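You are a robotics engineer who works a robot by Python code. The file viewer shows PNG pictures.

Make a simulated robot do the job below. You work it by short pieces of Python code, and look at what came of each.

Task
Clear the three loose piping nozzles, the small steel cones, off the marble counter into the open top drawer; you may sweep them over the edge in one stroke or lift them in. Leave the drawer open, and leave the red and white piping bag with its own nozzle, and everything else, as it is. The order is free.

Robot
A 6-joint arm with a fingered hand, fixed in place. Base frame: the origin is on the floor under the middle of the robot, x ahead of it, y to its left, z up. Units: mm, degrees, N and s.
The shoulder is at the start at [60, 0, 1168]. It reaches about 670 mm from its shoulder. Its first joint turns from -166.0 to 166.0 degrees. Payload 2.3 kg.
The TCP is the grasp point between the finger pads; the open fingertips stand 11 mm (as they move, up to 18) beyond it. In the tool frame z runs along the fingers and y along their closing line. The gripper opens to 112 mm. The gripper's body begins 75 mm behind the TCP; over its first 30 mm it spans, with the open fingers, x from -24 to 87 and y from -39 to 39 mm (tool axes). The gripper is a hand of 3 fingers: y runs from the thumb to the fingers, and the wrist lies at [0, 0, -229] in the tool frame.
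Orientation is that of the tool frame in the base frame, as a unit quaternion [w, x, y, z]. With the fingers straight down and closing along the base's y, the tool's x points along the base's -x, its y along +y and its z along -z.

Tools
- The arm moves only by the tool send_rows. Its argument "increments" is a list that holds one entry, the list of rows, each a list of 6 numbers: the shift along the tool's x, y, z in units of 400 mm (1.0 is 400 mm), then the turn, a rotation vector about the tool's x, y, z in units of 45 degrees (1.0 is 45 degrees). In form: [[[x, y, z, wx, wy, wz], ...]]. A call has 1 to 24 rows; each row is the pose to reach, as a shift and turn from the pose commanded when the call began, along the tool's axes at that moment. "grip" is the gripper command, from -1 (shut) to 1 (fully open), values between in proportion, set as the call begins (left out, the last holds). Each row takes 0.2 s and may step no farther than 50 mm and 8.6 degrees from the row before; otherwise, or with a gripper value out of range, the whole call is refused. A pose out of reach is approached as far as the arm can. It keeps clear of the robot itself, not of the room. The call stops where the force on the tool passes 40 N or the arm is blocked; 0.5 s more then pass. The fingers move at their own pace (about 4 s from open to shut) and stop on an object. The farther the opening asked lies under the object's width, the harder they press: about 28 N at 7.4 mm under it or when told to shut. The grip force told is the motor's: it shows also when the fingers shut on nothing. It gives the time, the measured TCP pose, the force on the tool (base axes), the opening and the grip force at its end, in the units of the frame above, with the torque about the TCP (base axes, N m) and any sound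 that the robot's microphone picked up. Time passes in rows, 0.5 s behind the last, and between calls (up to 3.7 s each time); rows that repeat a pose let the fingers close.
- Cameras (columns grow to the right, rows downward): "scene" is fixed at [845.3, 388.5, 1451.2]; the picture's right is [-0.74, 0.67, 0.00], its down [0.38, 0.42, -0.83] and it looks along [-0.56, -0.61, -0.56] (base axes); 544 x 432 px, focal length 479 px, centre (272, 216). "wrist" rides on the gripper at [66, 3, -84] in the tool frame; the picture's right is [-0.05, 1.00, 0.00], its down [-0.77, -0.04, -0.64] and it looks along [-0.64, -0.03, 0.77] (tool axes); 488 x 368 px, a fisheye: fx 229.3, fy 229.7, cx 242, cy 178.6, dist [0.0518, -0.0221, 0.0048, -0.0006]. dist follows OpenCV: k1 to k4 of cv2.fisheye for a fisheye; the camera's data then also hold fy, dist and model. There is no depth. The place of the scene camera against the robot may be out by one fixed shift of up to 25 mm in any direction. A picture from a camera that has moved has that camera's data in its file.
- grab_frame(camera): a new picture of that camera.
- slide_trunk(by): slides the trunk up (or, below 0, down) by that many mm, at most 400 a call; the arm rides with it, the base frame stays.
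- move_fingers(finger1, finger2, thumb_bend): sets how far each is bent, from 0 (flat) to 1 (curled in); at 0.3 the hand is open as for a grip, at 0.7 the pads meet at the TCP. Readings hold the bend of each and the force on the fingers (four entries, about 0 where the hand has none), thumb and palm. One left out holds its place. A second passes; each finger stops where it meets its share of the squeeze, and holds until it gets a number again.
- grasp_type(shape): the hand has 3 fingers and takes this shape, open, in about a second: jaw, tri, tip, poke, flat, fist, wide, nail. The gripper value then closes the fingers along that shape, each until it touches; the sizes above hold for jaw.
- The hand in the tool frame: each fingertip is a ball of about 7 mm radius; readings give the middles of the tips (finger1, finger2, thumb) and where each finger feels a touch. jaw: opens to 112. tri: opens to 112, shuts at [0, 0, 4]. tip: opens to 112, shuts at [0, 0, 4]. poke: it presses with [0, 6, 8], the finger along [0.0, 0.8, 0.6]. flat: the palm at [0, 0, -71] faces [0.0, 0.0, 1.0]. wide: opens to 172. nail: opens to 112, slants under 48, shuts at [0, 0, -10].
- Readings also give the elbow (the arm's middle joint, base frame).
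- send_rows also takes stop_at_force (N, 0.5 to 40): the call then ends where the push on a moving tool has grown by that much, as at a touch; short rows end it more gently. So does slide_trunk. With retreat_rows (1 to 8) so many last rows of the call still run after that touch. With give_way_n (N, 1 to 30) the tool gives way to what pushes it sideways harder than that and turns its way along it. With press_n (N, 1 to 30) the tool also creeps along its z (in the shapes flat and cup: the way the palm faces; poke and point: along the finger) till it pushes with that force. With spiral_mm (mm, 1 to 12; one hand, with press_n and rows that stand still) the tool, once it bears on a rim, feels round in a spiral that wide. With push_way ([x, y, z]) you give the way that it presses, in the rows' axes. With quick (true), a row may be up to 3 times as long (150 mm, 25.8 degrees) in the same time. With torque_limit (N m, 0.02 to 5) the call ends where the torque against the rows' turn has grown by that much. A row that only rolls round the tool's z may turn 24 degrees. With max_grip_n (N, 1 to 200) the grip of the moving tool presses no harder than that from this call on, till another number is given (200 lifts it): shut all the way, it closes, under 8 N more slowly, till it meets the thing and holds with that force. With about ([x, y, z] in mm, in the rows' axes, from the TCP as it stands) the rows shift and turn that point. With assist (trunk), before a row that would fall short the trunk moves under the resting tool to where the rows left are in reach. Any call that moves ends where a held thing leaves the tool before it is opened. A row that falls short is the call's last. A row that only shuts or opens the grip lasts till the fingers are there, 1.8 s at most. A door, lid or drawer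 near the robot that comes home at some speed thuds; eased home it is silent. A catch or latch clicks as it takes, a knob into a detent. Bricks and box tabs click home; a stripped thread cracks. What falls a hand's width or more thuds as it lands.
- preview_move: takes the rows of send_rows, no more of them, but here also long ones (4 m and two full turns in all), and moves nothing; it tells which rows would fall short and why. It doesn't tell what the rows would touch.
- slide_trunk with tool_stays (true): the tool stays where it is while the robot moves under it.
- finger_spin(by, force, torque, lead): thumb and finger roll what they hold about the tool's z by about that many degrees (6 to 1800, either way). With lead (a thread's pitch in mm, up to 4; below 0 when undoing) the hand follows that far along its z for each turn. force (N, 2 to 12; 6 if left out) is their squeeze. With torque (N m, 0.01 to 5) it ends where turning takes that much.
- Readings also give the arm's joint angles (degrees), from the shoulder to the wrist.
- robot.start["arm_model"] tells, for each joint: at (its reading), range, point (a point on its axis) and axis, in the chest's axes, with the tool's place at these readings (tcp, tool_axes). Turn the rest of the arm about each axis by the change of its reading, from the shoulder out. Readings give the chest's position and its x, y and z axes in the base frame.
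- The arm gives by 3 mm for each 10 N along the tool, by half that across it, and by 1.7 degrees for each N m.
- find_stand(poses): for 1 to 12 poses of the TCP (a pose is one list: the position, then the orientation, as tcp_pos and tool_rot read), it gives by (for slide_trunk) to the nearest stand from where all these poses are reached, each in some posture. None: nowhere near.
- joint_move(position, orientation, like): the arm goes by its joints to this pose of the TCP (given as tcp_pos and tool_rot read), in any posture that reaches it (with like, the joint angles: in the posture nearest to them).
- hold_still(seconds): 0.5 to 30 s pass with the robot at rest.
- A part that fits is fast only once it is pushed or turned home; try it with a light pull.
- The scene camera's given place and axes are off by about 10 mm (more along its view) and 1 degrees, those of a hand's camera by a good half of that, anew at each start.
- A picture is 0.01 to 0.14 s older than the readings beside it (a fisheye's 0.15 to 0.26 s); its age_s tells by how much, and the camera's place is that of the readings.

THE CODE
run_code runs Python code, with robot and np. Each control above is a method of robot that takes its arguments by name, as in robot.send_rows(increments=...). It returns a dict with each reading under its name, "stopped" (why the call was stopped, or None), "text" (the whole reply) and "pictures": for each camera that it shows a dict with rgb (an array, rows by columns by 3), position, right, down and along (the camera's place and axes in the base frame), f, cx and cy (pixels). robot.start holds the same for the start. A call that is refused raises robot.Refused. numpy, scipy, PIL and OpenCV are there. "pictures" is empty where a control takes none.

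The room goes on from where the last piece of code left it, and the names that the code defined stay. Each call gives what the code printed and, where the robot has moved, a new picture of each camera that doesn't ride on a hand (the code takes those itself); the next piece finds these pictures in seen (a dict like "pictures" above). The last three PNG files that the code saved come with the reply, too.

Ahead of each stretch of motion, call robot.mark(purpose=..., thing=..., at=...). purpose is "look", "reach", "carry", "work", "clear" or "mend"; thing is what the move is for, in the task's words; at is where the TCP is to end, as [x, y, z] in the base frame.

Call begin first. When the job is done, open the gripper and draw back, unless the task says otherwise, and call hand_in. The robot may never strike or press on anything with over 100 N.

Request:
begin()

```text
The code runs in /workdir/runs/start0.
clock: 0.0
tcp_pos: [333.2, -29.4, 1201.3]
tool_rot: [0.001, 0.001, 1.0, 0.0]
ft_force: [0.4, 0.7, 0.8]
torque: [0.0, -0.03, 0.02]
grip_width: 111.9
grip_force: 0.0
shape: jaw
bend: [0.3, 0.3, 0.3]
finger forces: [0.0, 0.0, 0.0, 0.0, 0.1, 0.0]
fingertips: [[9.4, 61.9, 4.6], [-10.7, 61.3, 4.8], [0.2, -62.9, 4.1]]
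joint angles: [6.4, 9.5, 0.0, 77.5, -37.3, 113.7, -133.8]
elbow: [127.1, -8.4, 1386.7]
trunk travel left (down, up): [-523.0, 67.0]
chest position: [-0.6, 1.3, 1167.3]
chest axes: [[1.0, 0.0002, 0.0006], [-0.0002, 1.0, -0.001], [-0.0006, 0.001, 1.0]]
at 0 s; pictures: scene
```

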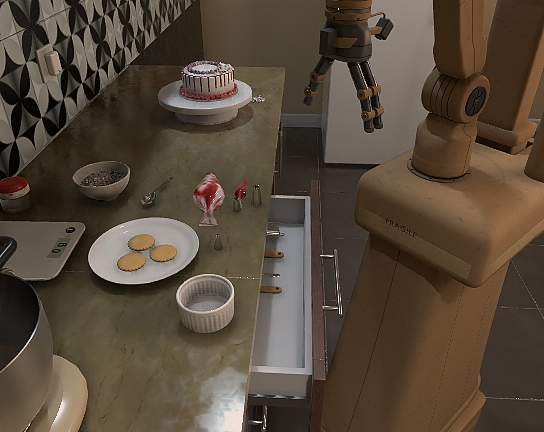

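```python
from PIL import Image
import json
print({k:(v if k not in('pictures','text') else '..') for k,v in robot.start.items()})
s=robot.grab_frame(camera='scene'); w=robot.grab_frame(camera='wrist')
print(s['text']); print(w['text'])
S=s['pictures']['scene']; W=w['pictures']['wrist']
for P in (S,W): print({k:v for k,v in P.items() if k!='rgb'})
Image.fromarray(S['rgb']).resize((1632,1296),Image.LANCZOS).save('s.png')
Image.fromarray(S['rgb']).crop((170,150,350,310)).resize((1260,1120),Image.BICUBIC).save('s2.png')
Image.fromarray(W['rgb']).resize((1464,1104),Image.LANCZOS).save('w.png')
```

```text
{'stopped': None, 'text': '..', 'clock': 0.0, 'tcp_pos': [333.2, -29.4, 1201.3], 'tool_rot': [0.001, 0.001, 1.0, 0.0], 'ft_force': [0.4, 0.7, 0.8], 'torque': [0.0, -0.03, 0.02], 'grip_width': 111.9, 'grip_force': 0.0, 'shape': 'jaw', 'bend': [0.3, 0.3, 0.3], 'finger forces': [0.0, 0.0, 0.0, 0.0, 0.1, 0.0], 'fingertips': [[9.4, 61.9, 4.6], [-10.7, 61.3, 4.8], [0.2, -62.9, 4.1]], 'joint angles': [6.4, 9.5, 0.0, 77.5, -37.3, 113.7, -133.8], 'elbow': [127.1, -8.4, 1386.7], 'trunk travel left (down, up)': [-523.0, 67.0], 'chest position': [-0.6, 1.3, 1167.3], 'chest axes': [[1.0, 0.0002, 0.0006], [-0.0002, 1.0, -0.001], [-0.0006, 0.001, 1.0]], 'pictures': '..', 'arm_model': {'at': [6.42, 9.47, 0.0, 77.54, -37.34, 113.68, -133.78], 'range': [[-164.0, 164.0], [-84.0, 118.0], [0.0, 0.0], [2.0, 147.0], [-164.0, 164.0], [-164.0, 164.0], [-172.0, 172.0]], 'point': [[60.6, -1.1, -141.2], [60.7, -1.2, 0.1], [71.9, -2.6, 67.8], [127.6, -9.0, 220.8], [193.2, -16.4, 254.2], [335.7, -32.4, 261.6], [335.7, -32.3, 191.6]], 'axis': [[-0.0006, 0.001, -1.0], [0.1118, 0.9937, 0.001], [0.0, 0.0, 0.0], [0.1118, 0.9937, 0.001], [0.9924, -0.1117, 0.0515], [0.6003, 0.6257, -0.4982], [0.0007, 0.0025,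 -1.0]], 'slides': [False, False, False, False, False, False, False], 'tcp': [335.9, -31.9, 32.9], 'tool_axes': [[-1.0, 0.0012, -0.0007], [0.0012, 1.0, 0.0025], [0.0007, 0.0025, -1.0]]}}
taken
taken
{'position': array([ 845.3,  388.5, 1451.2]), 'right': array([-0.7382,  0.6746,  0.    ]), 'down': array([ 0.3805,  0.4163, -0.8258]), 'along': array([-0.5571, -0.6096, -0.564 ]), 'f': 479.1, 'cx': 272.0, 'cy': 216.0, 'age_s': 0.094}
{'position': array([ 268. ,  -26.8, 1285.3]), 'right': array([ 4.810e-02,  9.989e-01, -8.000e-04]), 'down': array([ 0.7692, -0.0366,  0.6379]), 'along': array([ 0.6371, -0.0313, -0.7701]), 'f': 229.3, 'cx': 242.0, 'cy': 178.6, 'fy': 229.7, 'dist': array([ 0.0518, -0.0221,  0.0048, -0.0006]), 'model': 'fisheye', 'age_s': 0.216}
at 0 s; pictures: s.png, s2.png, w.png
```

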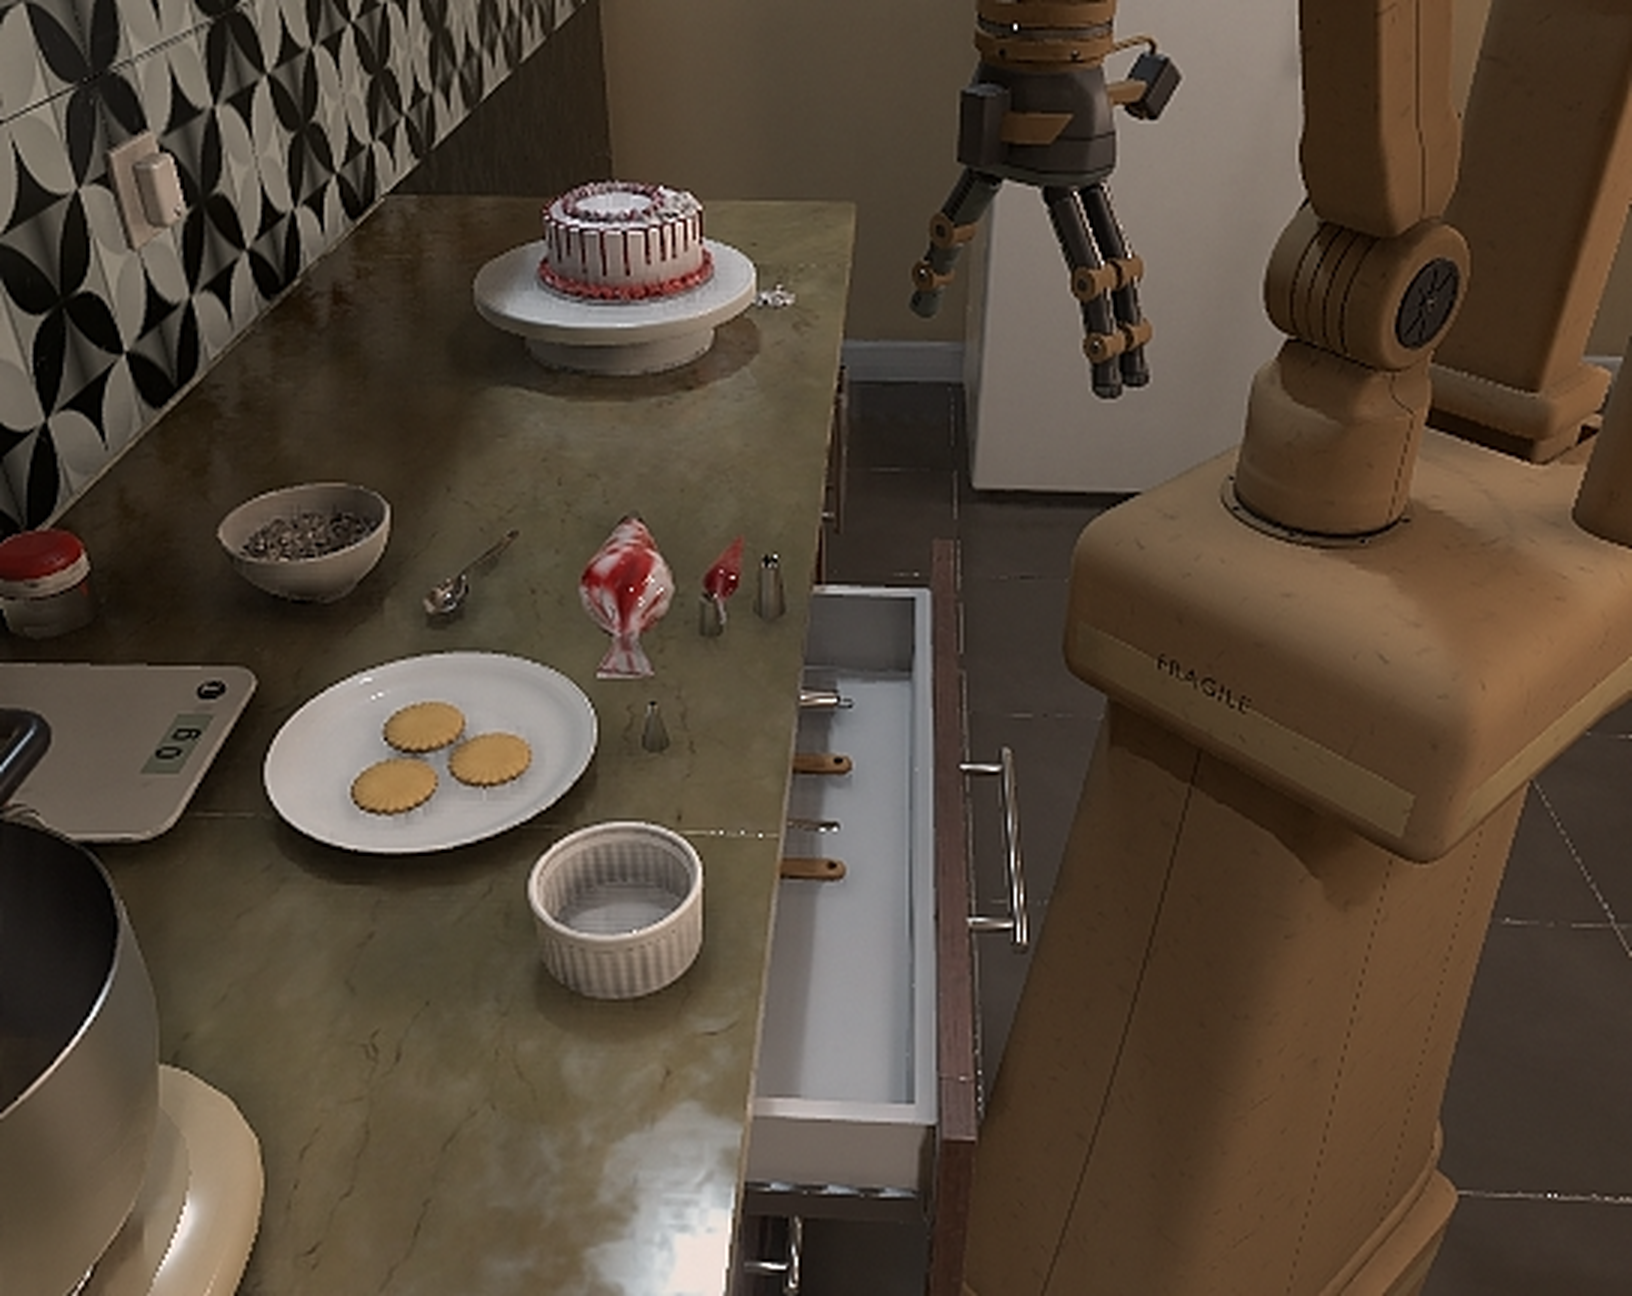

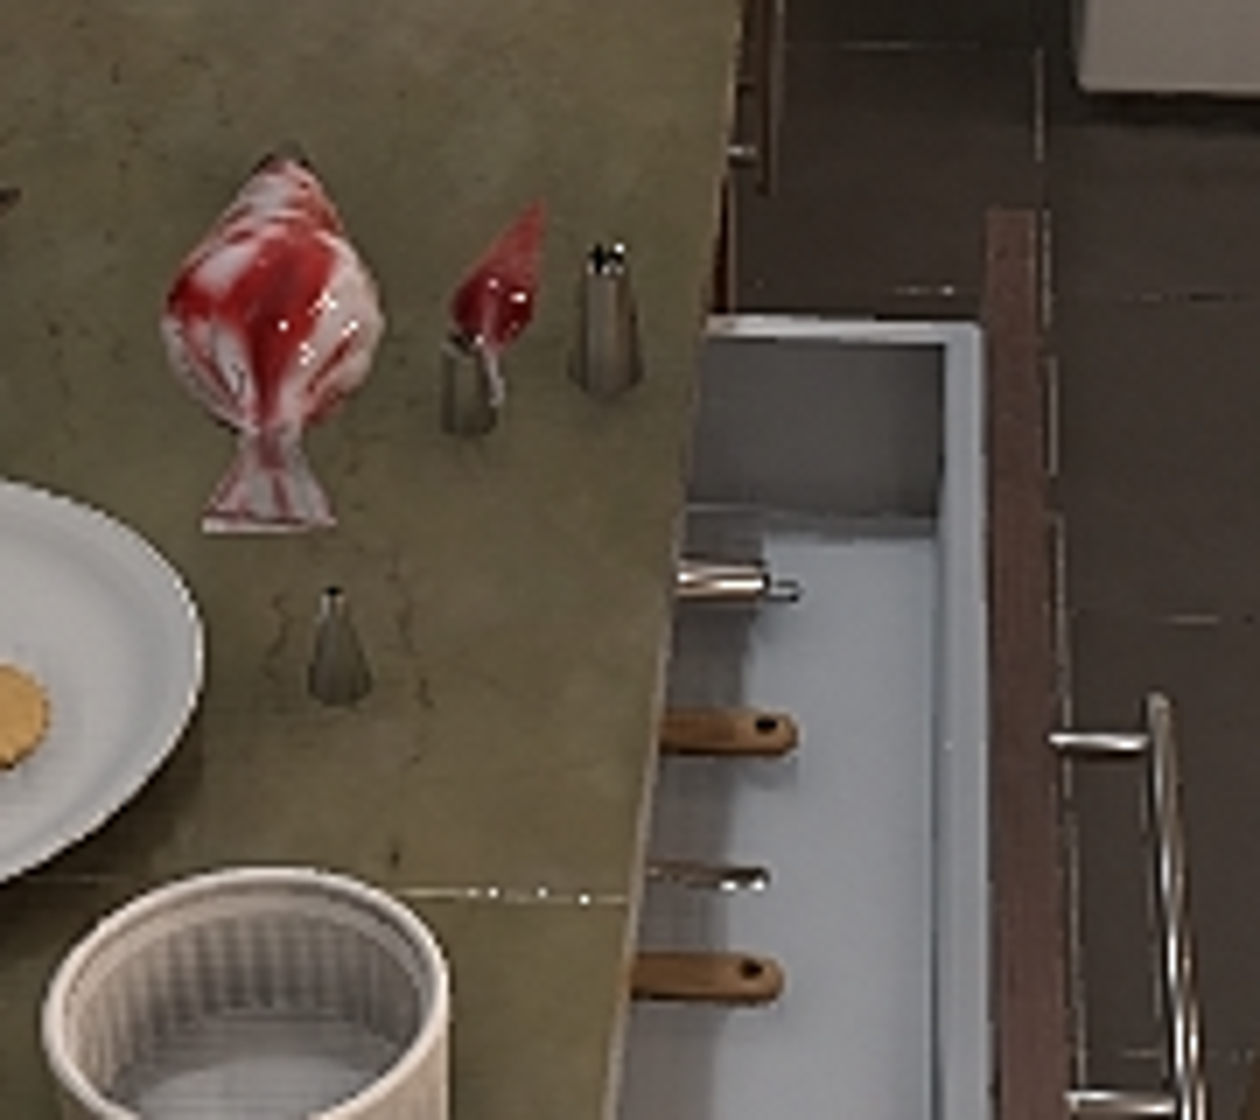

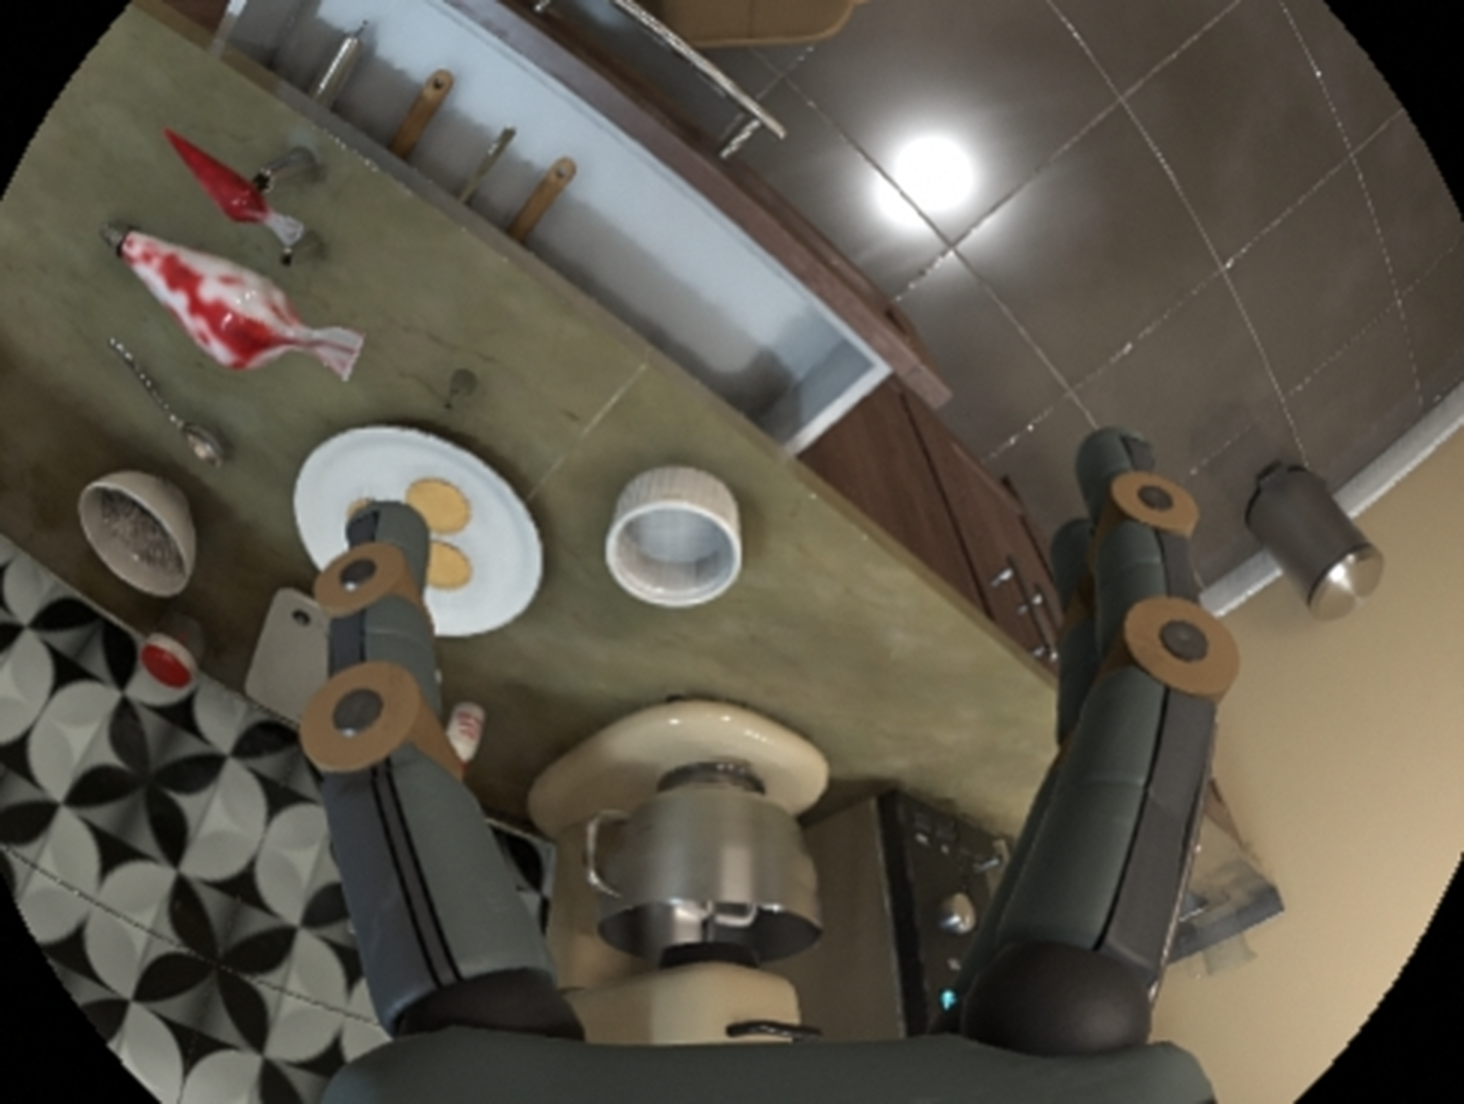

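```python
import cv2
from scipy.spatial.transform import Rotation as Rot
def Rc(P): return np.array([P['right'],P['down'],P['along']]).T
def ray(P,u,v):
    if P.get('model')=='fisheye':
        x=(u-P['cx'])/P['f']; y=(v-P['cy'])/P['fy']; td=np.hypot(x,y); t=td; k=P['dist']
        for _ in range(20): t=td/(1+k[0]*t**2+k[1]*t**4+k[2]*t**6+k[3]*t**8)
        d=np.array([np.sin(t)*x/td,np.sin(t)*y/td,np.cos(t)])
    else:
        d=np.array([(u-P['cx'])/P['f'],(v-P['cy'])/P['f'],1.]); d/=np.linalg.norm(d)
    return np.array(P['position'],float),Rc(P)@d
def proj(P,X):
    d=Rc(P).T@(np.array(X,float)-P['position'])
    if P.get('model')=='fisheye':
        r=np.hypot(d[0],d[1]); t=np.arctan2(r,d[2]); k=P['dist']; td=t*(1+k[0]*t**2+k[1]*t**4+k[2]*t**6+k[3]*t**8)
        return np.array([P['cx']+P['f']*td*d[0]/r,P['cy']+P['fy']*td*d[1]/r])
    return np.array([P['cx']+P['f']*d[0]/d[2],P['cy']+P['f']*d[1]/d[2]])
def tri(*rs):
    A=np.zeros((3,3));b=np.zeros(3)
    for o,d in rs:
        M=np.eye(3)-np.outer(d,d);A+=M;b+=M@o
    X=np.linalg.solve(A,b)
    return X,[round(float(np.linalg.norm(np.cross(X-o,d))),1) for o,d in rs]
def onz(P,u,v,z):
    o,d=ray(P,u,v); return o+d*(z-o[2])/d[2]
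from PIL import ImageDraw
def zoom(P,box,name,k=8,step=10,pts=None):
    rgb=P['rgb'] if isinstance(P,dict) else P
    im=Image.fromarray(np.clip(rgb,0,255).astype(np.uint8)).crop(box).resize(((box[2]-box[0])*k,(box[3]-box[1])*k),Image.BICUBIC)
    d=ImageDraw.Draw(im)
    for u in range((box[0]//step+1)*step,box[2],step):
        x=(u-box[0]+.5)*k; d.line([(x,0),(x,8)],fill='yellow'); d.text((x+2,8),str(u),fill='yellow')
    for v in range((box[1]//step+1)*step,box[3],step):
        y=(v-box[1]+.5)*k; d.line([(0,y),(8,y)],fill='yellow'); d.text((10,y-5),str(v),fill='yellow')
    if pts is not None:
        for p in pts:
            x=(p[0]-box[0]+.5)*k;y=(p[1]-box[1]+.5)*k; d.ellipse([x-1.5,y-1.5,x+1.5,y+1.5],fill='cyan')
    im.save(name)
def avg(cam,n=6):
    ps=[robot.grab_frame(camera=cam)['pictures'][cam] for _ in range(n)]
    P=dict(ps[-1]); P['rgb']=np.mean([p['rgb'].astype(float) for p in ps],0); return P
S0=avg('scene');W0=avg('wrist')
zoom(W0,(20,20,180,150),'w.png',k=9)
zoom(S0,(180,160,290,270),'s.png',k=11)
```

```text
at 0 s; pictures: w.png, s.png
```

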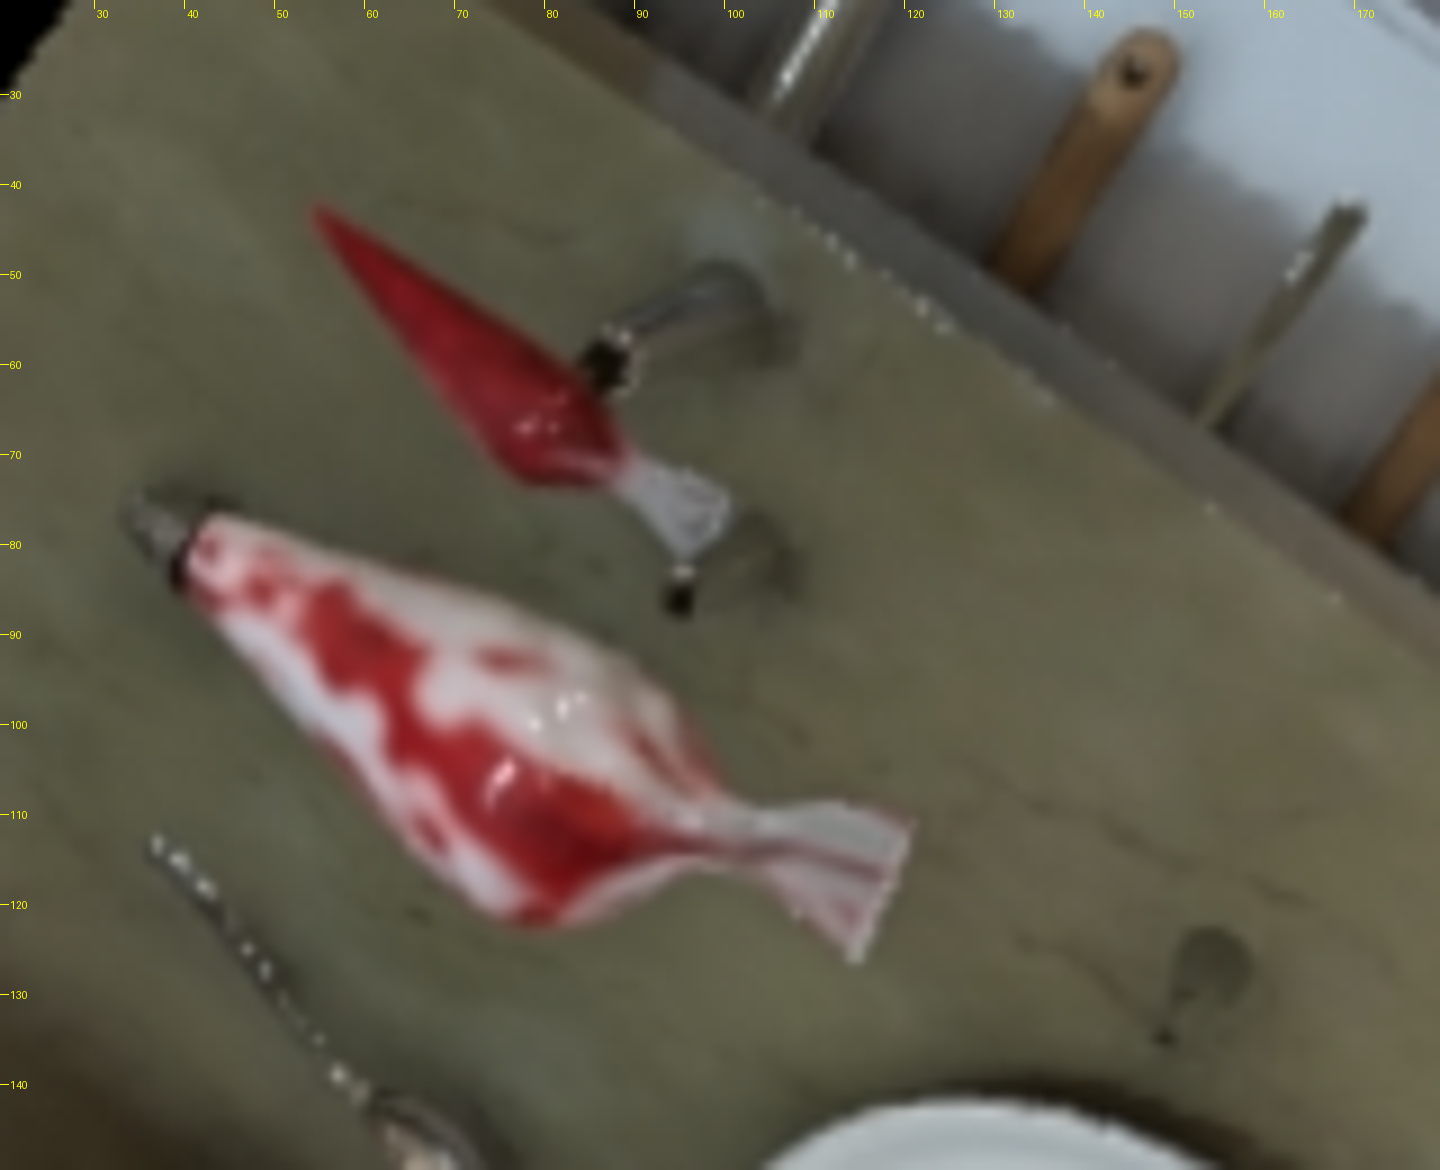

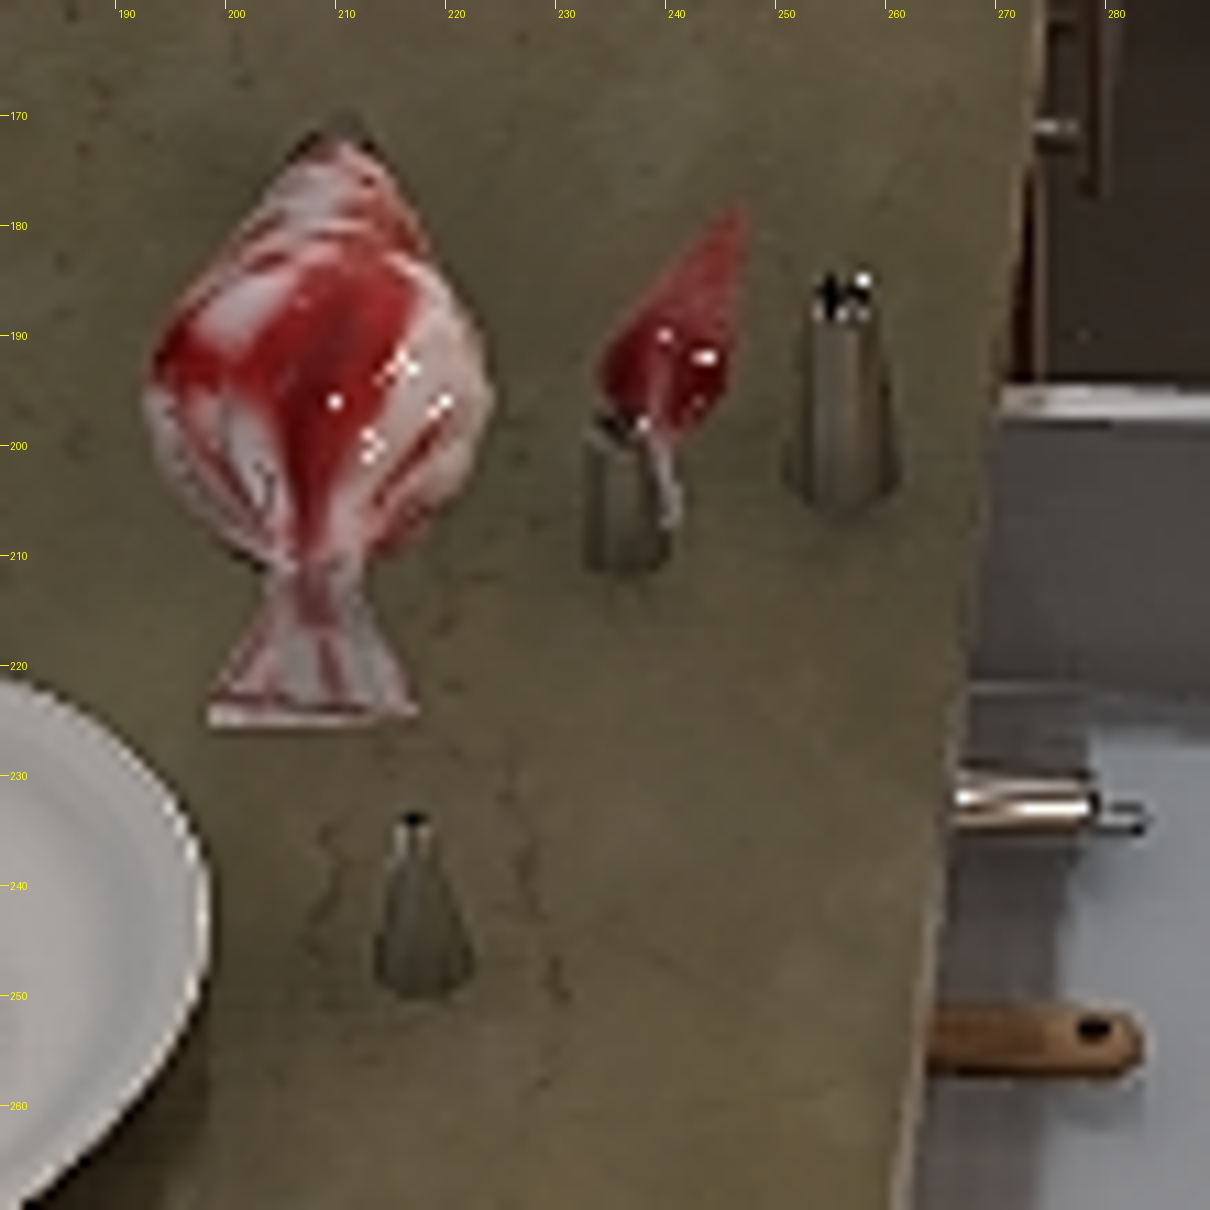

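```python
pairs={'A top':((217.1,234),(148.8,134.7)),'A base':((218,247.3),(154.2,127)),
'B top':((235.7,198),(95,86)),'B base':((236.6,209),(104,81)),
'C top':((256,186.3),(86.6,60)),'C base':((256.2,202.7),(100.5,54.5)),
'red tip':((246.8,178),(54.3,42.3)),'bagtail1':((198.5,224.8),(114.7,126.3)),'bagtail2':((217.5,224.3),(121,110.8)),
'hole':((279,253),(145.3,27.5)),'red tail low':((240.8,207),(99.5,73)),'redtail top':((239,199),(96,81))}
for k,(a,b) in pairs.items():
    X,e=tri(ray(S0,*a),ray(W0,*b)); print(k,X.round(1),e)
st=robot.start
def Rq(q): return Rot.from_quat([q[1],q[2],q[3],q[0]]).as_matrix()
tips=[np.array(st['tcp_pos'])+Rq(st['tool_rot'])@np.array(t) for t in st['fingertips']]
print([proj(S0,t) for t in tips],[proj(W0,t) for t in tips])
zoom(S0,(290,0,410,145),'s.png',k=8,pts=[proj(S0,t) for t in tips])
zoom(W0,(60,0,420,230),'w.png',k=4,pts=[proj(W0,t) for t in tips])
zoom(S0,(160,160,360,420),'s2.png',k=5)
```

```text
A top [ 445.9 -201.3  932.9] [3.7, 3.7]
A base [ 446.3 -201.2  902.1] [3.5, 3.5]
B top [ 340.  -280.2  929.8] [4.8, 4.8]
B base [ 340.4 -277.6  903.3] [3.9, 3.9]
C top [ 290.6 -273.9  940.8] [5.2, 5.2]
C base [ 291.3 -272.6  899.9] [4.0, 4.0]
red tip [ 239.8 -366.5  902.6] [5.7, 5.7]
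bagtail1 [ 432.9 -283.2  905.4] [4.7, 4.7]
bagtail2 [ 403.5 -259.5  904.1] [3.9, 3.9]
hole [ 263.1 -230.4  771.4] [3.9, 3.9]
red tail low [ 324.1 -285.   898.2] [4.8, 4.8]
redtail top [ 332.6 -278.8  924.8] [4.7, 4.7]
[array([378.51051155, 115.62309847]), array([368.86811142, 119.56479542]), array([307.7883877 ,  92.95726633])] [array([368.26435077, 146.62488443]), array([357.24236114, 178.05283547]), array([123.6531431 , 171.18139027])]
at 0 s; pictures: s.png, w.png, s2.png
```

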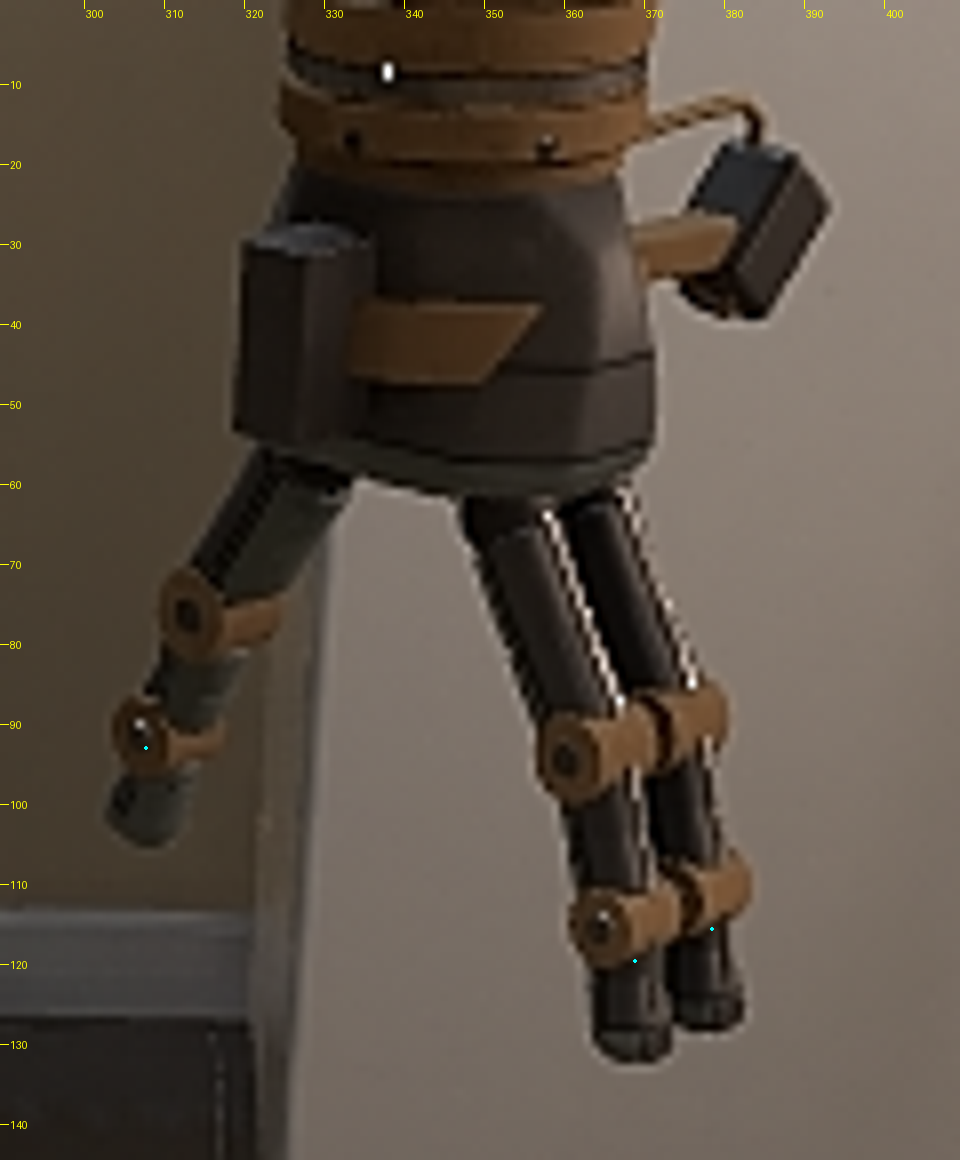

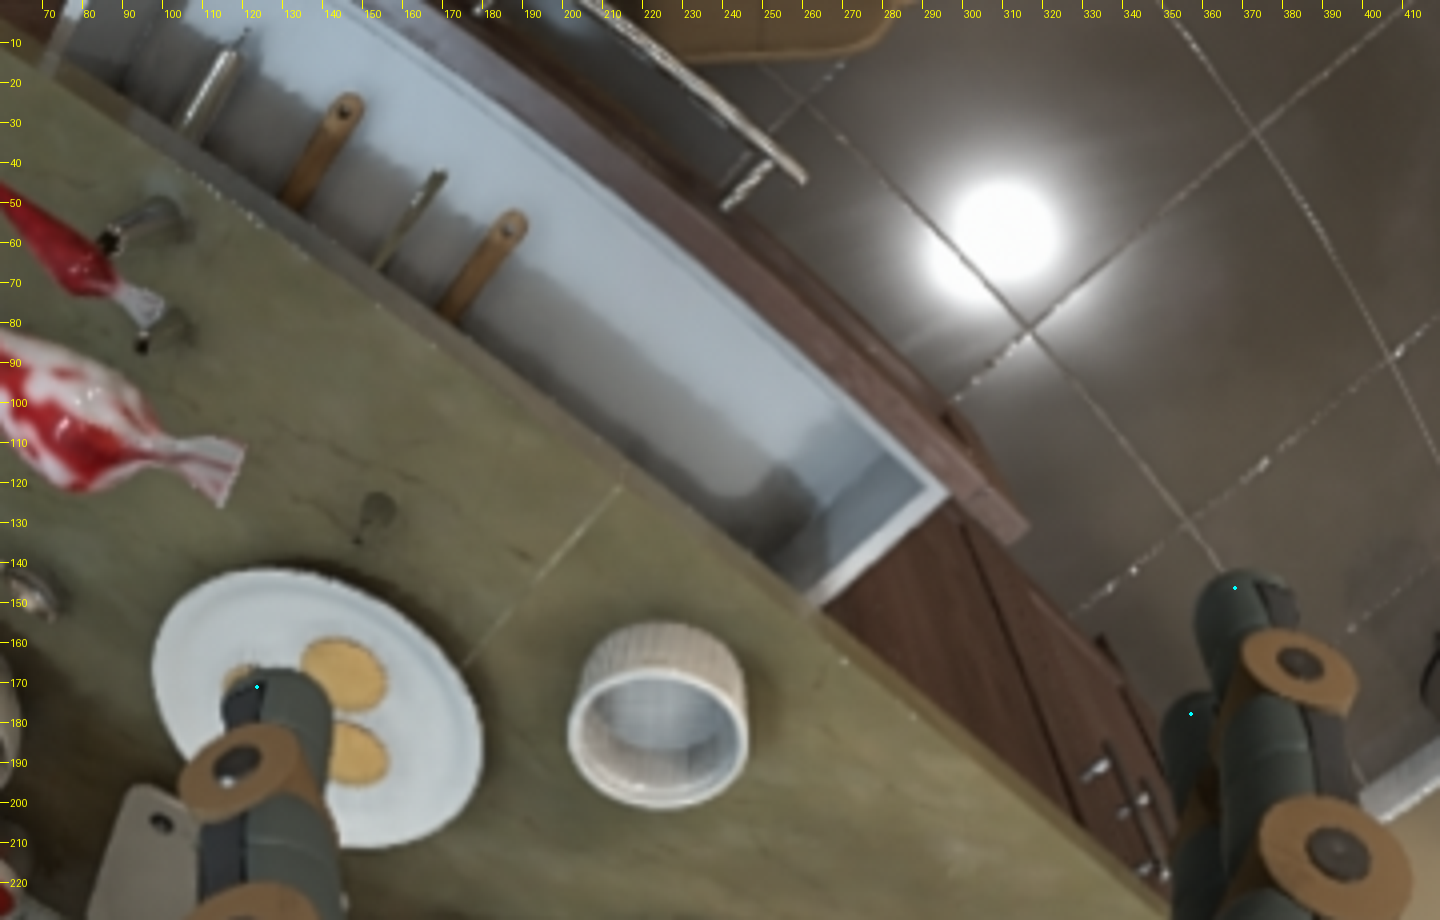

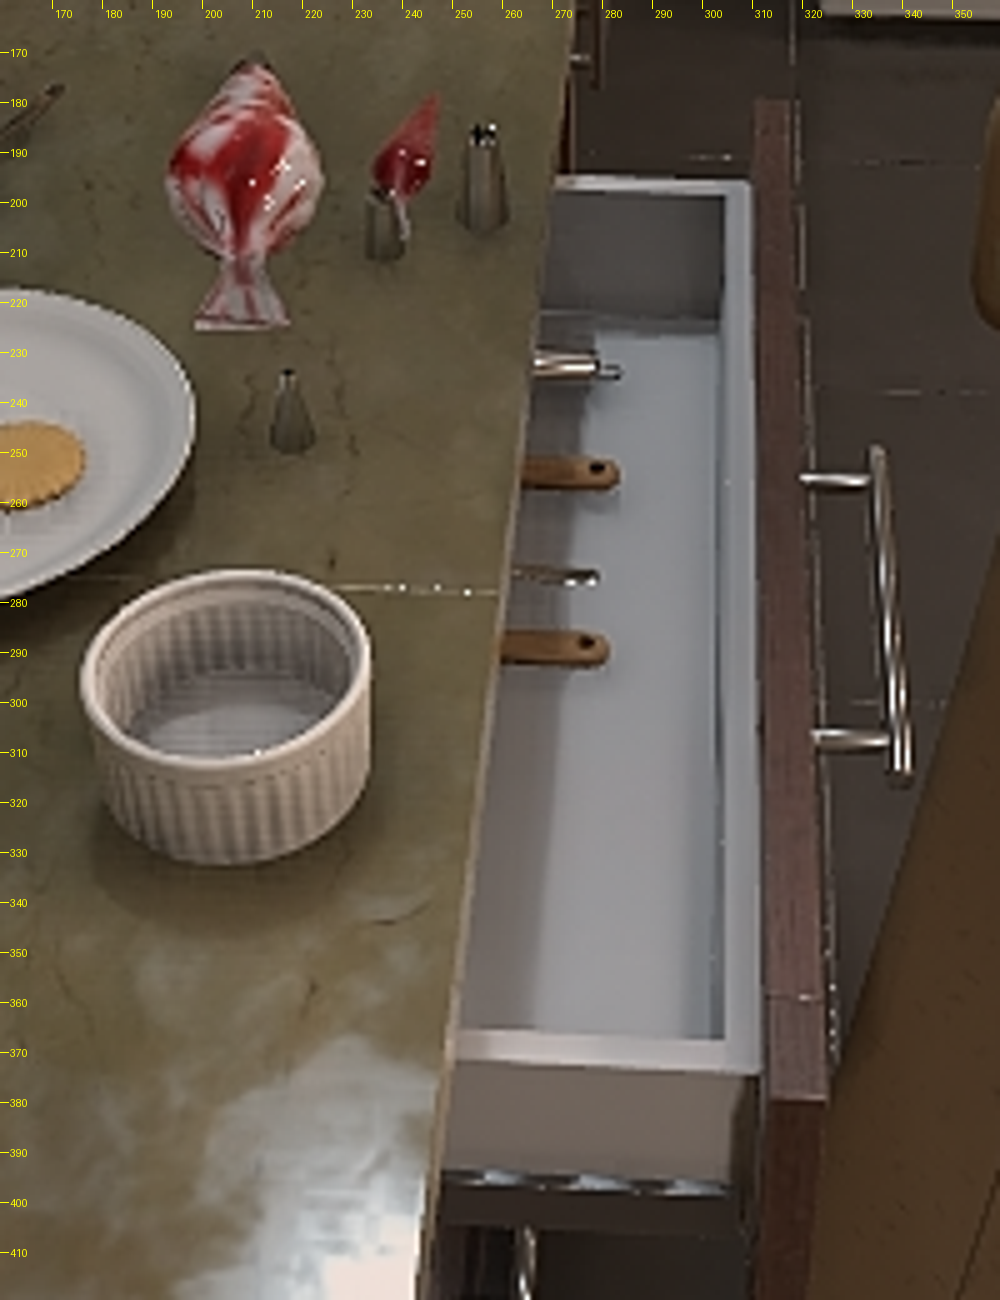

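```python
from scipy.optimize import least_squares
W0['tcp']=np.array(st['tcp_pos']);W0['R']=Rq(st['tool_rot'])
views={'S0':S0,'W0':W0}
obs={}
def add(view,d):
    for k,v in d.items(): obs.setdefault(k,{})[view]=v
more={'hole2':((277,288),(186.2,56.8)),'boxout':((311.5,374),(296.5,122.5)),'boxin':((304.5,367.3),(290.5,121.3)),
'frout':((324.7,379.3),(316.5,130.7)),'frin':((313,379.2),(311.8,135)),'hend':((340,315),(260,44.5)),'seam':((259,278.2),(215,121)),'ram':((204.8,293),(223.7,183.6))}
for k,(a,b) in {**pairs,**more}.items():
    if 'tail low' in k or 'tail top' in k: continue
    add('S0',{k:a});add('W0',{k:b})
fixed=[('S0',tips[0],(377.7,123.8),1.),('S0',tips[1],(368.5,127.5),1.),('S0',tips[2],(307.7,101),1.),
       ('W0',tips[0],(371,154.5),3.),('W0',tips[2],(128.5,179.5),3.)]
def corr(P,c):
    Q=dict(P)
    if P.get('model')=='fisheye':
        R=Rc(P); Q['position']=P['position']+R@c[6:9]; R2=R@Rot.from_rotvec(np.radians(c[9:12])).as_matrix()
    else:
        R=Rc(P); Q['position']=P['position']+R@c[0:3]; R2=R@Rot.from_rotvec(np.radians(c[3:6])).as_matrix()
    Q['right'],Q['down'],Q['along']=R2.T; return Q
flat=['A base','B base','C base','seam']
def ba(verbose=True):
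    names=[k for k in obs if len(obs[k])>1]
    X0=[tri(*[ray(views[v],*p) for v,p in obs[k].items()])[0] for k in names]
    def res(x):
        c=x[:12]; V={k:corr(P,c) for k,P in views.items()}
        r=list(c/np.array([12,12,18,.8,.8,.8,4,4,6,.5,.5,.5]))
        for i,k in enumerate(names):
            X=x[13+3*i:16+3*i]
            for v,p in obs[k].items(): r+=list((proj(V[v],X)-p)/0.6)
            if k in flat: r.append((X[2]-x[12])/1.)
        for v,X,p,s in fixed: r+=list((proj(V[v],X)-p)/s)
        return np.array(r)
    o=least_squares(res,np.r_[np.zeros(12),900,np.ravel(X0)],loss='soft_l1')
    pts={k:o.x[13+3*i:16+3*i] for i,k in enumerate(names)}
    sd=np.sqrt(np.diag(np.linalg.inv(o.jac.T@o.jac)))
    if verbose:
        print('c',o.x[:13].round(2),'sd',sd[:13].round(2),'cost',o.cost)
        for i,k in enumerate(names): print(k,pts[k].round(1),sd[13+3*i:16+3*i].round(1),{v:tuple((proj(corr(views[v],o.x[:12]),pts[k])-p).round(1).tolist()) for v,p in obs[k].items()})
    return o.x[:12],o.x[12],pts
c,zc,pts=ba()
Sc=corr(S0,c);Wc=corr(W0,c)
E=[onz(Sc,*p,zc) for p in [(272.8,170),(268.7,205),(259,278.2),(249.5,360),(284.5,68)]]
print(np.round(E,1))
e=E[3]-E[0];e/=np.linalg.norm(e); n=np.array([-e[1],e[0],0]); print(e,n,np.degrees(np.arctan2(e[1],e[0])))
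O=pts['seam'].copy()
def loc(X): return np.array([(X-O)@e,(X-O)@n,X[2]]).round(1)
for k in pts: print(k,loc(pts[k]))
print('far box in',loc(onz(Sc,304.5,198.5,pts['boxin'][2])))
for z in (750,760,770): print('far floor',loc(onz(Sc,303.5,224,z)))
```

```text
c [ 6.7600e+00 -7.8400e+00 -1.1000e+00  2.0000e-01 -4.5000e-01 -3.5000e-01
 -1.6700e+00 -3.4700e+00 -1.5700e+00  7.0000e-02 -3.4000e-01  3.4000e-01
  9.0732e+02] sd [6.27 4.84 9.48 0.39 0.48 0.46 1.77 1.38 1.78 0.44 0.5  0.43 4.97] cost 9.019714658004796
A top [ 439.6 -205.1  937.7] [3.  4.  4.7] {'S0': (-0.1, -0.1), 'W0': (0.1, -0.1)}
A base [ 440.  -204.9  907.2] [3.2 4.2 5. ] {'S0': (-0.1, -0.1), 'W0': (0.1, -0.0)}
B top [ 334.6 -283.3  935.3] [3.1 5.2 5.1] {'S0': (-0.0, -0.0), 'W0': (0.0, -0.0)}
B base [ 334.8 -281.4  907.6] [3.3 5.2 5.1] {'S0': (0.1, 0.6), 'W0': (-0.3, -0.0)}
C top [ 285.9 -276.   947.5] [3.2 5.2 5.1] {'S0': (-0.1, -0.1), 'W0': (0.1, -0.1)}
C base [ 286.5 -274.1  907.3] [3.5 5.1 5.1] {'S0': (0.4, 0.2), 'W0': (-0.2, 0.2)}
red tip [ 234.8 -369.8  907.9] [4.5 7.6 6.5] {'S0': (0.0, 0.0), 'W0': (-0.0, 0.0)}
bagtail1 [ 426.9 -287.6  909.2] [3.4 5.4 5.5] {'S0': (-0.2, -0.2), 'W0': (0.2, -0.2)}
bagtail2 [ 397.6 -263.2  908.9] [3.2 5.  5.3] {'S0': (0.1, 0.1), 'W0': (-0.1, 0.1)}
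hole [ 259.  -231.5  781.4] [4.2 5.6 7.9] {'S0': (0.0, 0.0), 'W0': (-0.0, 0.0)}
hole2 [ 337.9 -152.4  778.1] [3.6 4.5 7.3] {'S0': (-0.2, -0.1), 'W0': (0.2, -0.2)}
boxout [477.8  78.1 844.8] [3.9 3.8 6.1] {'S0': (-0.8, -0.1), 'W0': (1.5, -0.5)}
boxin [475.9  62.3 844. ] [3.7 3.3 5.8] {'S0': (-0.2, -0.0), 'W0': (0.2, -0.1)}
frout [485.3 112.2 872. ] [3.8 3.3 5.4] {'S0': (0.1, 0.0), 'W0': (-0.2, 0.1)}
frin [496.7 100.8 870.9] [3.9 3.6 5.6] {'S0': (0.7, 0.1), 'W0': (-1.4, 0.5)}
hend [320.9   3.1 806.7] [3.2 3.3 6.4] {'S0': (-0.0, -0.0), 'W0': (0.0, -0.0)}
seam [438.9 -87.6 907.2] [3.  3.  4.9] {'S0': (0.2, -0.0), 'W0': (-0.1, 0.2)}
ram [552.8 -81.3 948.1] [3.8 3.3 4.4] {'S0': (0.3, 0.2), 'W0': (-0.3, 0.3)}
[[ 163.4 -359.3  907.3]
 [ 272.9 -250.4  907.3]
 [ 439.3  -87.6  907.3]
 [ 562.3   35.4  907.3]
 [-402.4 -923.2  907.3]]
[0.71095801 0.70323446 0.        ] [-0.70323446  0.71095801  0.        ] 44.68708440998978
A top [-82.1 -84.  937.7]
A base [-81.7 -84.1 907.2]
B top [-211.8  -65.7  935.3]
B base [-210.3  -64.5  907.6]
C top [-241.3  -26.3  947.5]
C base [-239.5  -25.4  907.3]
red tip [-343.6  -57.1  907.9]
bagtail1 [-149.2 -133.8  909.2]
bagtail2 [-152.9  -95.8  908.9]
hole [-229.1   24.2  781.4]
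hole2 [-117.4   25.   778.1]
boxout [144.2  90.5 844.8]
boxin [131.7  80.6 844. ]
frout [173.5 109.5 872. ]
frin [173.6  93.3 870.9]
hend [-20.1 147.5 806.7]
seam [  0.    0.  907.2]
ram [ 85.4 -75.6 948.1]
far box in [-364.7   78.8  844. ]
far floor [-391.5   79.7  750. ]
far floor [-377.2   79.4  760. ]
far floor [-362.9   79.1  770. ]
at 0 s; pictures: none, as the robot has not moved
```

```python
from scipy.spatial.transform import Slerp
cmd={'p':np.array(st['tcp_pos'],float),'R':Rq(st['tool_rot'])}
def Ryaw(a):  # fingers down, tool y at angle a (deg) from base x
    y=np.array([np.cos(np.radians(a)),np.sin(np.radians(a)),0]); z=np.array([0,0,-1.]); return np.array([np.cross(y,z),y,z]).T
def quat(R):
    q=Rot.from_matrix(R).as_quat(); return [float(q[3]),float(q[0]),float(q[1]),float(q[2])]
def torows(poses):
    return [[*map(float,cmd['R'].T@(p-cmd['p'])/400),*map(float,np.degrees(Rot.from_matrix(cmd['R'].T@R).as_rotvec())/45)] for p,R in poses]
def line(p,R,N):
    sl=Slerp([0,1],Rot.from_matrix([cmd['R'],R])); out=[]
    for i in range(1,N+1):
        s=(1-np.cos(np.pi*i/N))/2; out.append((cmd['p']+(np.array(p,float)-cmd['p'])*s,sl(s).as_matrix()))
    return out
last=st
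def show(r):
    print({k:r[k] for k in r if k not in('text','pictures','chest axes','chest position','elbow')})
def run(poses,**kw):
    global last
    r=robot.send_rows(increments=[torows(poses)],**kw); last=r
    if r['stopped']: cmd['p']=np.array(r['tcp_pos'],float); cmd['R']=Rq(r['tool_rot'])
    else: cmd['p'],cmd['R']=poses[-1]
    show(r); return r
RA=Ryaw(44.7)
def glob(a,b,z): 
    X=O+a*e+b*n; X[2]=z; return X
print(robot.find_stand(poses=[[*map(float,p),*quat(RA)] for p in [(440,-205,1000),(440,-205,920),(286,-275,925),glob(-50,38,795),glob(20,38,795)]])['text'])
P=line([440,-205,1005],RA,12)
pv=robot.preview_move(increments=[torows(P)]); print(pv['text'])
```

```text
by: None
every row is in reach
fingertips at the last pose, as now bent (base frame): [[479.0, -155.0, 1000.0], [493.0, -169.0, 1000.0], [397.0, -250.0, 1001.0]]
at 0 s; pictures: scene
```

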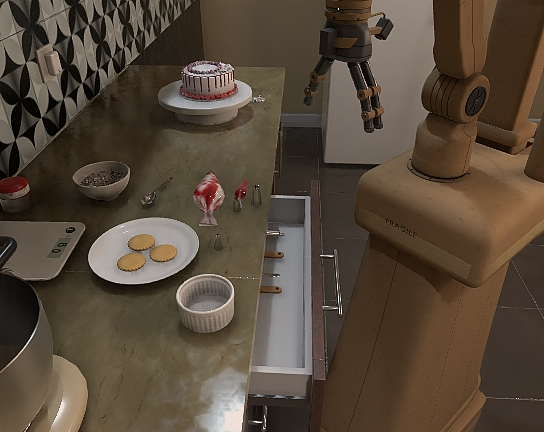

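```python
for p in [(440,-205,1000),(440,-205,920),(286,-275,925),(335,-282,920),glob(-50,38,795),glob(20,38,795),glob(80,38,795),glob(-50,38,820),glob(-50,38,850),glob(-50,38,960),glob(-170,45,810)]:
    p=np.array(p,float)
    print(p.round(),robot.find_stand(poses=[[*map(float,p),*quat(RA)]])['text'], robot.preview_move(increments=[torows([(p,RA)])])['text'])
```

```text
[ 440. -205. 1000.] by: None every row is in reach
fingertips at the last pose, as now bent (base frame): [[479.0, -155.0, 995.0], [493.0, -169.0, 995.0], [397.0, -250.0, 996.0]]
[ 440. -205.  920.] by: None every row is in reach
fingertips at the last pose, as now bent (base frame): [[479.0, -155.0, 915.0], [493.0, -169.0, 915.0], [397.0, -250.0, 916.0]]
[ 286. -275.  925.] by: 0.0 every row is in reach
fingertips at the last pose, as now bent (base frame): [[325.0, -225.0, 920.0], [339.0, -239.0, 920.0], [243.0, -320.0, 921.0]]
[ 335. -282.  920.] by: 0.0 every row is in reach
fingertips at the last pose, as now bent (base frame): [[374.0, -232.0, 915.0], [388.0, -246.0, 915.0], [292.0, -327.0, 916.0]]
[377. -96. 795.] by: -100.0 every row is in reach
fingertips at the last pose, as now bent (base frame): [[415.0, -46.0, 790.0], [429.0, -60.0, 790.0], [334.0, -141.0, 791.0]]
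[426. -47. 795.] by: -100.0 every row is in reach
fingertips at the last pose, as now bent (base frame): [[465.0, 4.0, 790.0], [479.0, -11.0, 790.0], [383.0, -91.0, 791.0]]
[469.  -4. 795.] by: -100.0 every row is in reach
fingertips at the last pose, as now bent (base frame): [[508.0, 46.0, 790.0], [522.0, 32.0, 790.0], [426.0, -49.0, 791.0]]
[377. -96. 820.] by: 0.0 every row is in reach
fingertips at the last pose, as now bent (base frame): [[415.0, -46.0, 815.0], [429.0, -60.0, 815.0], [334.0, -141.0, 816.0]]
[377. -96. 850.] by: 0.0 every row is in reach
fingertips at the last pose, as now bent (base frame): [[415.0, -46.0, 845.0], [430.0, -60.0, 845.0], [334.0, -141.0, 846.0]]
[377. -96. 960.] by: 0.0 every row is in reach
fingertips at the last pose, as now bent (base frame): [[415.0, -46.0, 955.0], [430.0, -60.0, 955.0], [334.0, -141.0, 956.0]]
[ 286. -175.  810.] by: 0.0 every row is in reach
fingertips at the last pose, as now bent (base frame): [[325.0, -125.0, 805.0], [339.0, -139.0, 805.0], [243.0, -220.0, 806.0]]
at 0 s; pictures: scene
```

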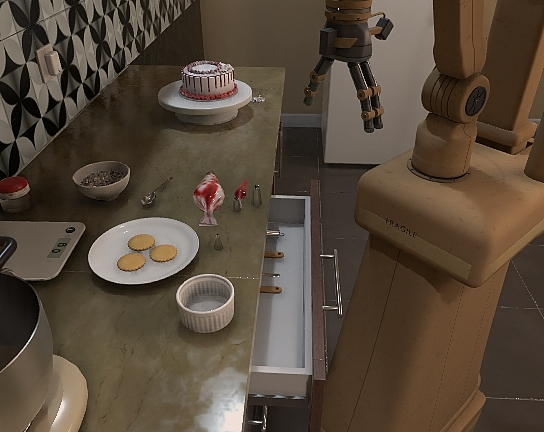

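```python
am=st['arm_model']
def fk(q,chest=np.array(st['chest position'])):
    R=np.eye(3);t=np.zeros(3);js=[]
    for i in range(7):
        a=np.array(am['axis'][i]);p=np.array(am['point'][i]); js.append(R@p+t+chest)
        if np.linalg.norm(a)<.5: continue
        Ri=Rot.from_rotvec(a/np.linalg.norm(a)*np.radians(q[i]-am['at'][i])).as_matrix()
        t=t+R@(p-Ri@p);R=R@Ri
    return R@np.array(am['tcp'])+t+chest,R@np.array(am['tool_axes']).T,js
def ik(p,R,q0):
    f=lambda q:np.r_[fk(q)[0]-p,200*Rot.from_matrix(fk(q)[1].T@R).as_rotvec(),q[2]]
    o=least_squares(f,np.array(q0,float)); return o.x.round(1),round(o.cost,2)
for p in [(440,-205,1000),(440,-205,920),(286,-275,925),(335,-282,920),glob(-50,38,795),glob(20,38,795),glob(80,38,795),glob(-170,45,810)]:
    q,cst=ik(np.array(p,float),RA,st['joint angles']); print(np.round(p),q,cst,[j.round().tolist() for j in fk(q)[2][3:]])
```

```text
[ 440 -205 1000] [  28.3   63.9   -0.    37.5  -28.2   94.  -101.2] 0.0 [[253.0, -104.0, 1241.0], [316.0, -138.0, 1257.0], [440.0, -205.0, 1228.0], [440.0, -205.0, 1158.0]]
[ 440 -205  920] [ 28.4  72.1  -0.   42.3 -21.9  77.3 -94.8] 0.0 [[260.0, -108.0, 1209.0], [325.0, -143.0, 1208.0], [440.0, -205.0, 1149.0], [440.0, -205.0, 1079.0]]
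[ 286 -275  925] [  50.6   49.6    0.    89.   -12.6   48.1 -107.9] 0.0 [[183.0, -150.0, 1293.0], [226.0, -202.0, 1262.0], [286.0, -275.0, 1154.0], [286.0, -275.0, 1084.0]]
[ 335 -282  920] [  45.7   58.9   -0.    70.4  195.8  -59.2 -254.6] 0.0 [[208.0, -151.0, 1260.0], [258.0, -202.0, 1240.0], [335.0, -282.0, 1149.0], [335.0, -282.0, 1079.0]]
[377. -96. 795.] [ 16.8  71.8   0.   87.   -6.3  24.4 -67.6] 0.0 [[277.0, -66.0, 1210.0], [327.0, -81.0, 1158.0], [377.0, -95.0, 1024.0], [377.0, -96.0, 954.0]]
[426. -47. 795.] [  7.3  78.   -0.   69.3  -9.8  37.9 -61.6] 0.0 [[288.0, -29.0, 1185.0], [349.0, -37.0, 1145.0], [426.0, -47.0, 1024.0], [426.0, -47.0, 954.0]]
[469.  -4. 795.] [  0.6  89.8   0.   40.7 -15.5  57.8 -60.7] 0.0 [[289.0, -2.0, 1138.0], [360.0, -3.0, 1117.0], [469.0, -4.0, 1024.0], [469.0, -4.0, 954.0]]
[ 286. -175.  810.] [ 37.7  63.9   0.  105.7  -3.1  12.  -85.3] 0.0 [[233.0, -134.0, 1241.0], [266.0, -159.0, 1180.0], [287.0, -175.0, 1038.0], [286.0, -175.0, 968.0]]
at 0 s; pictures: none, as the robot has not moved
```

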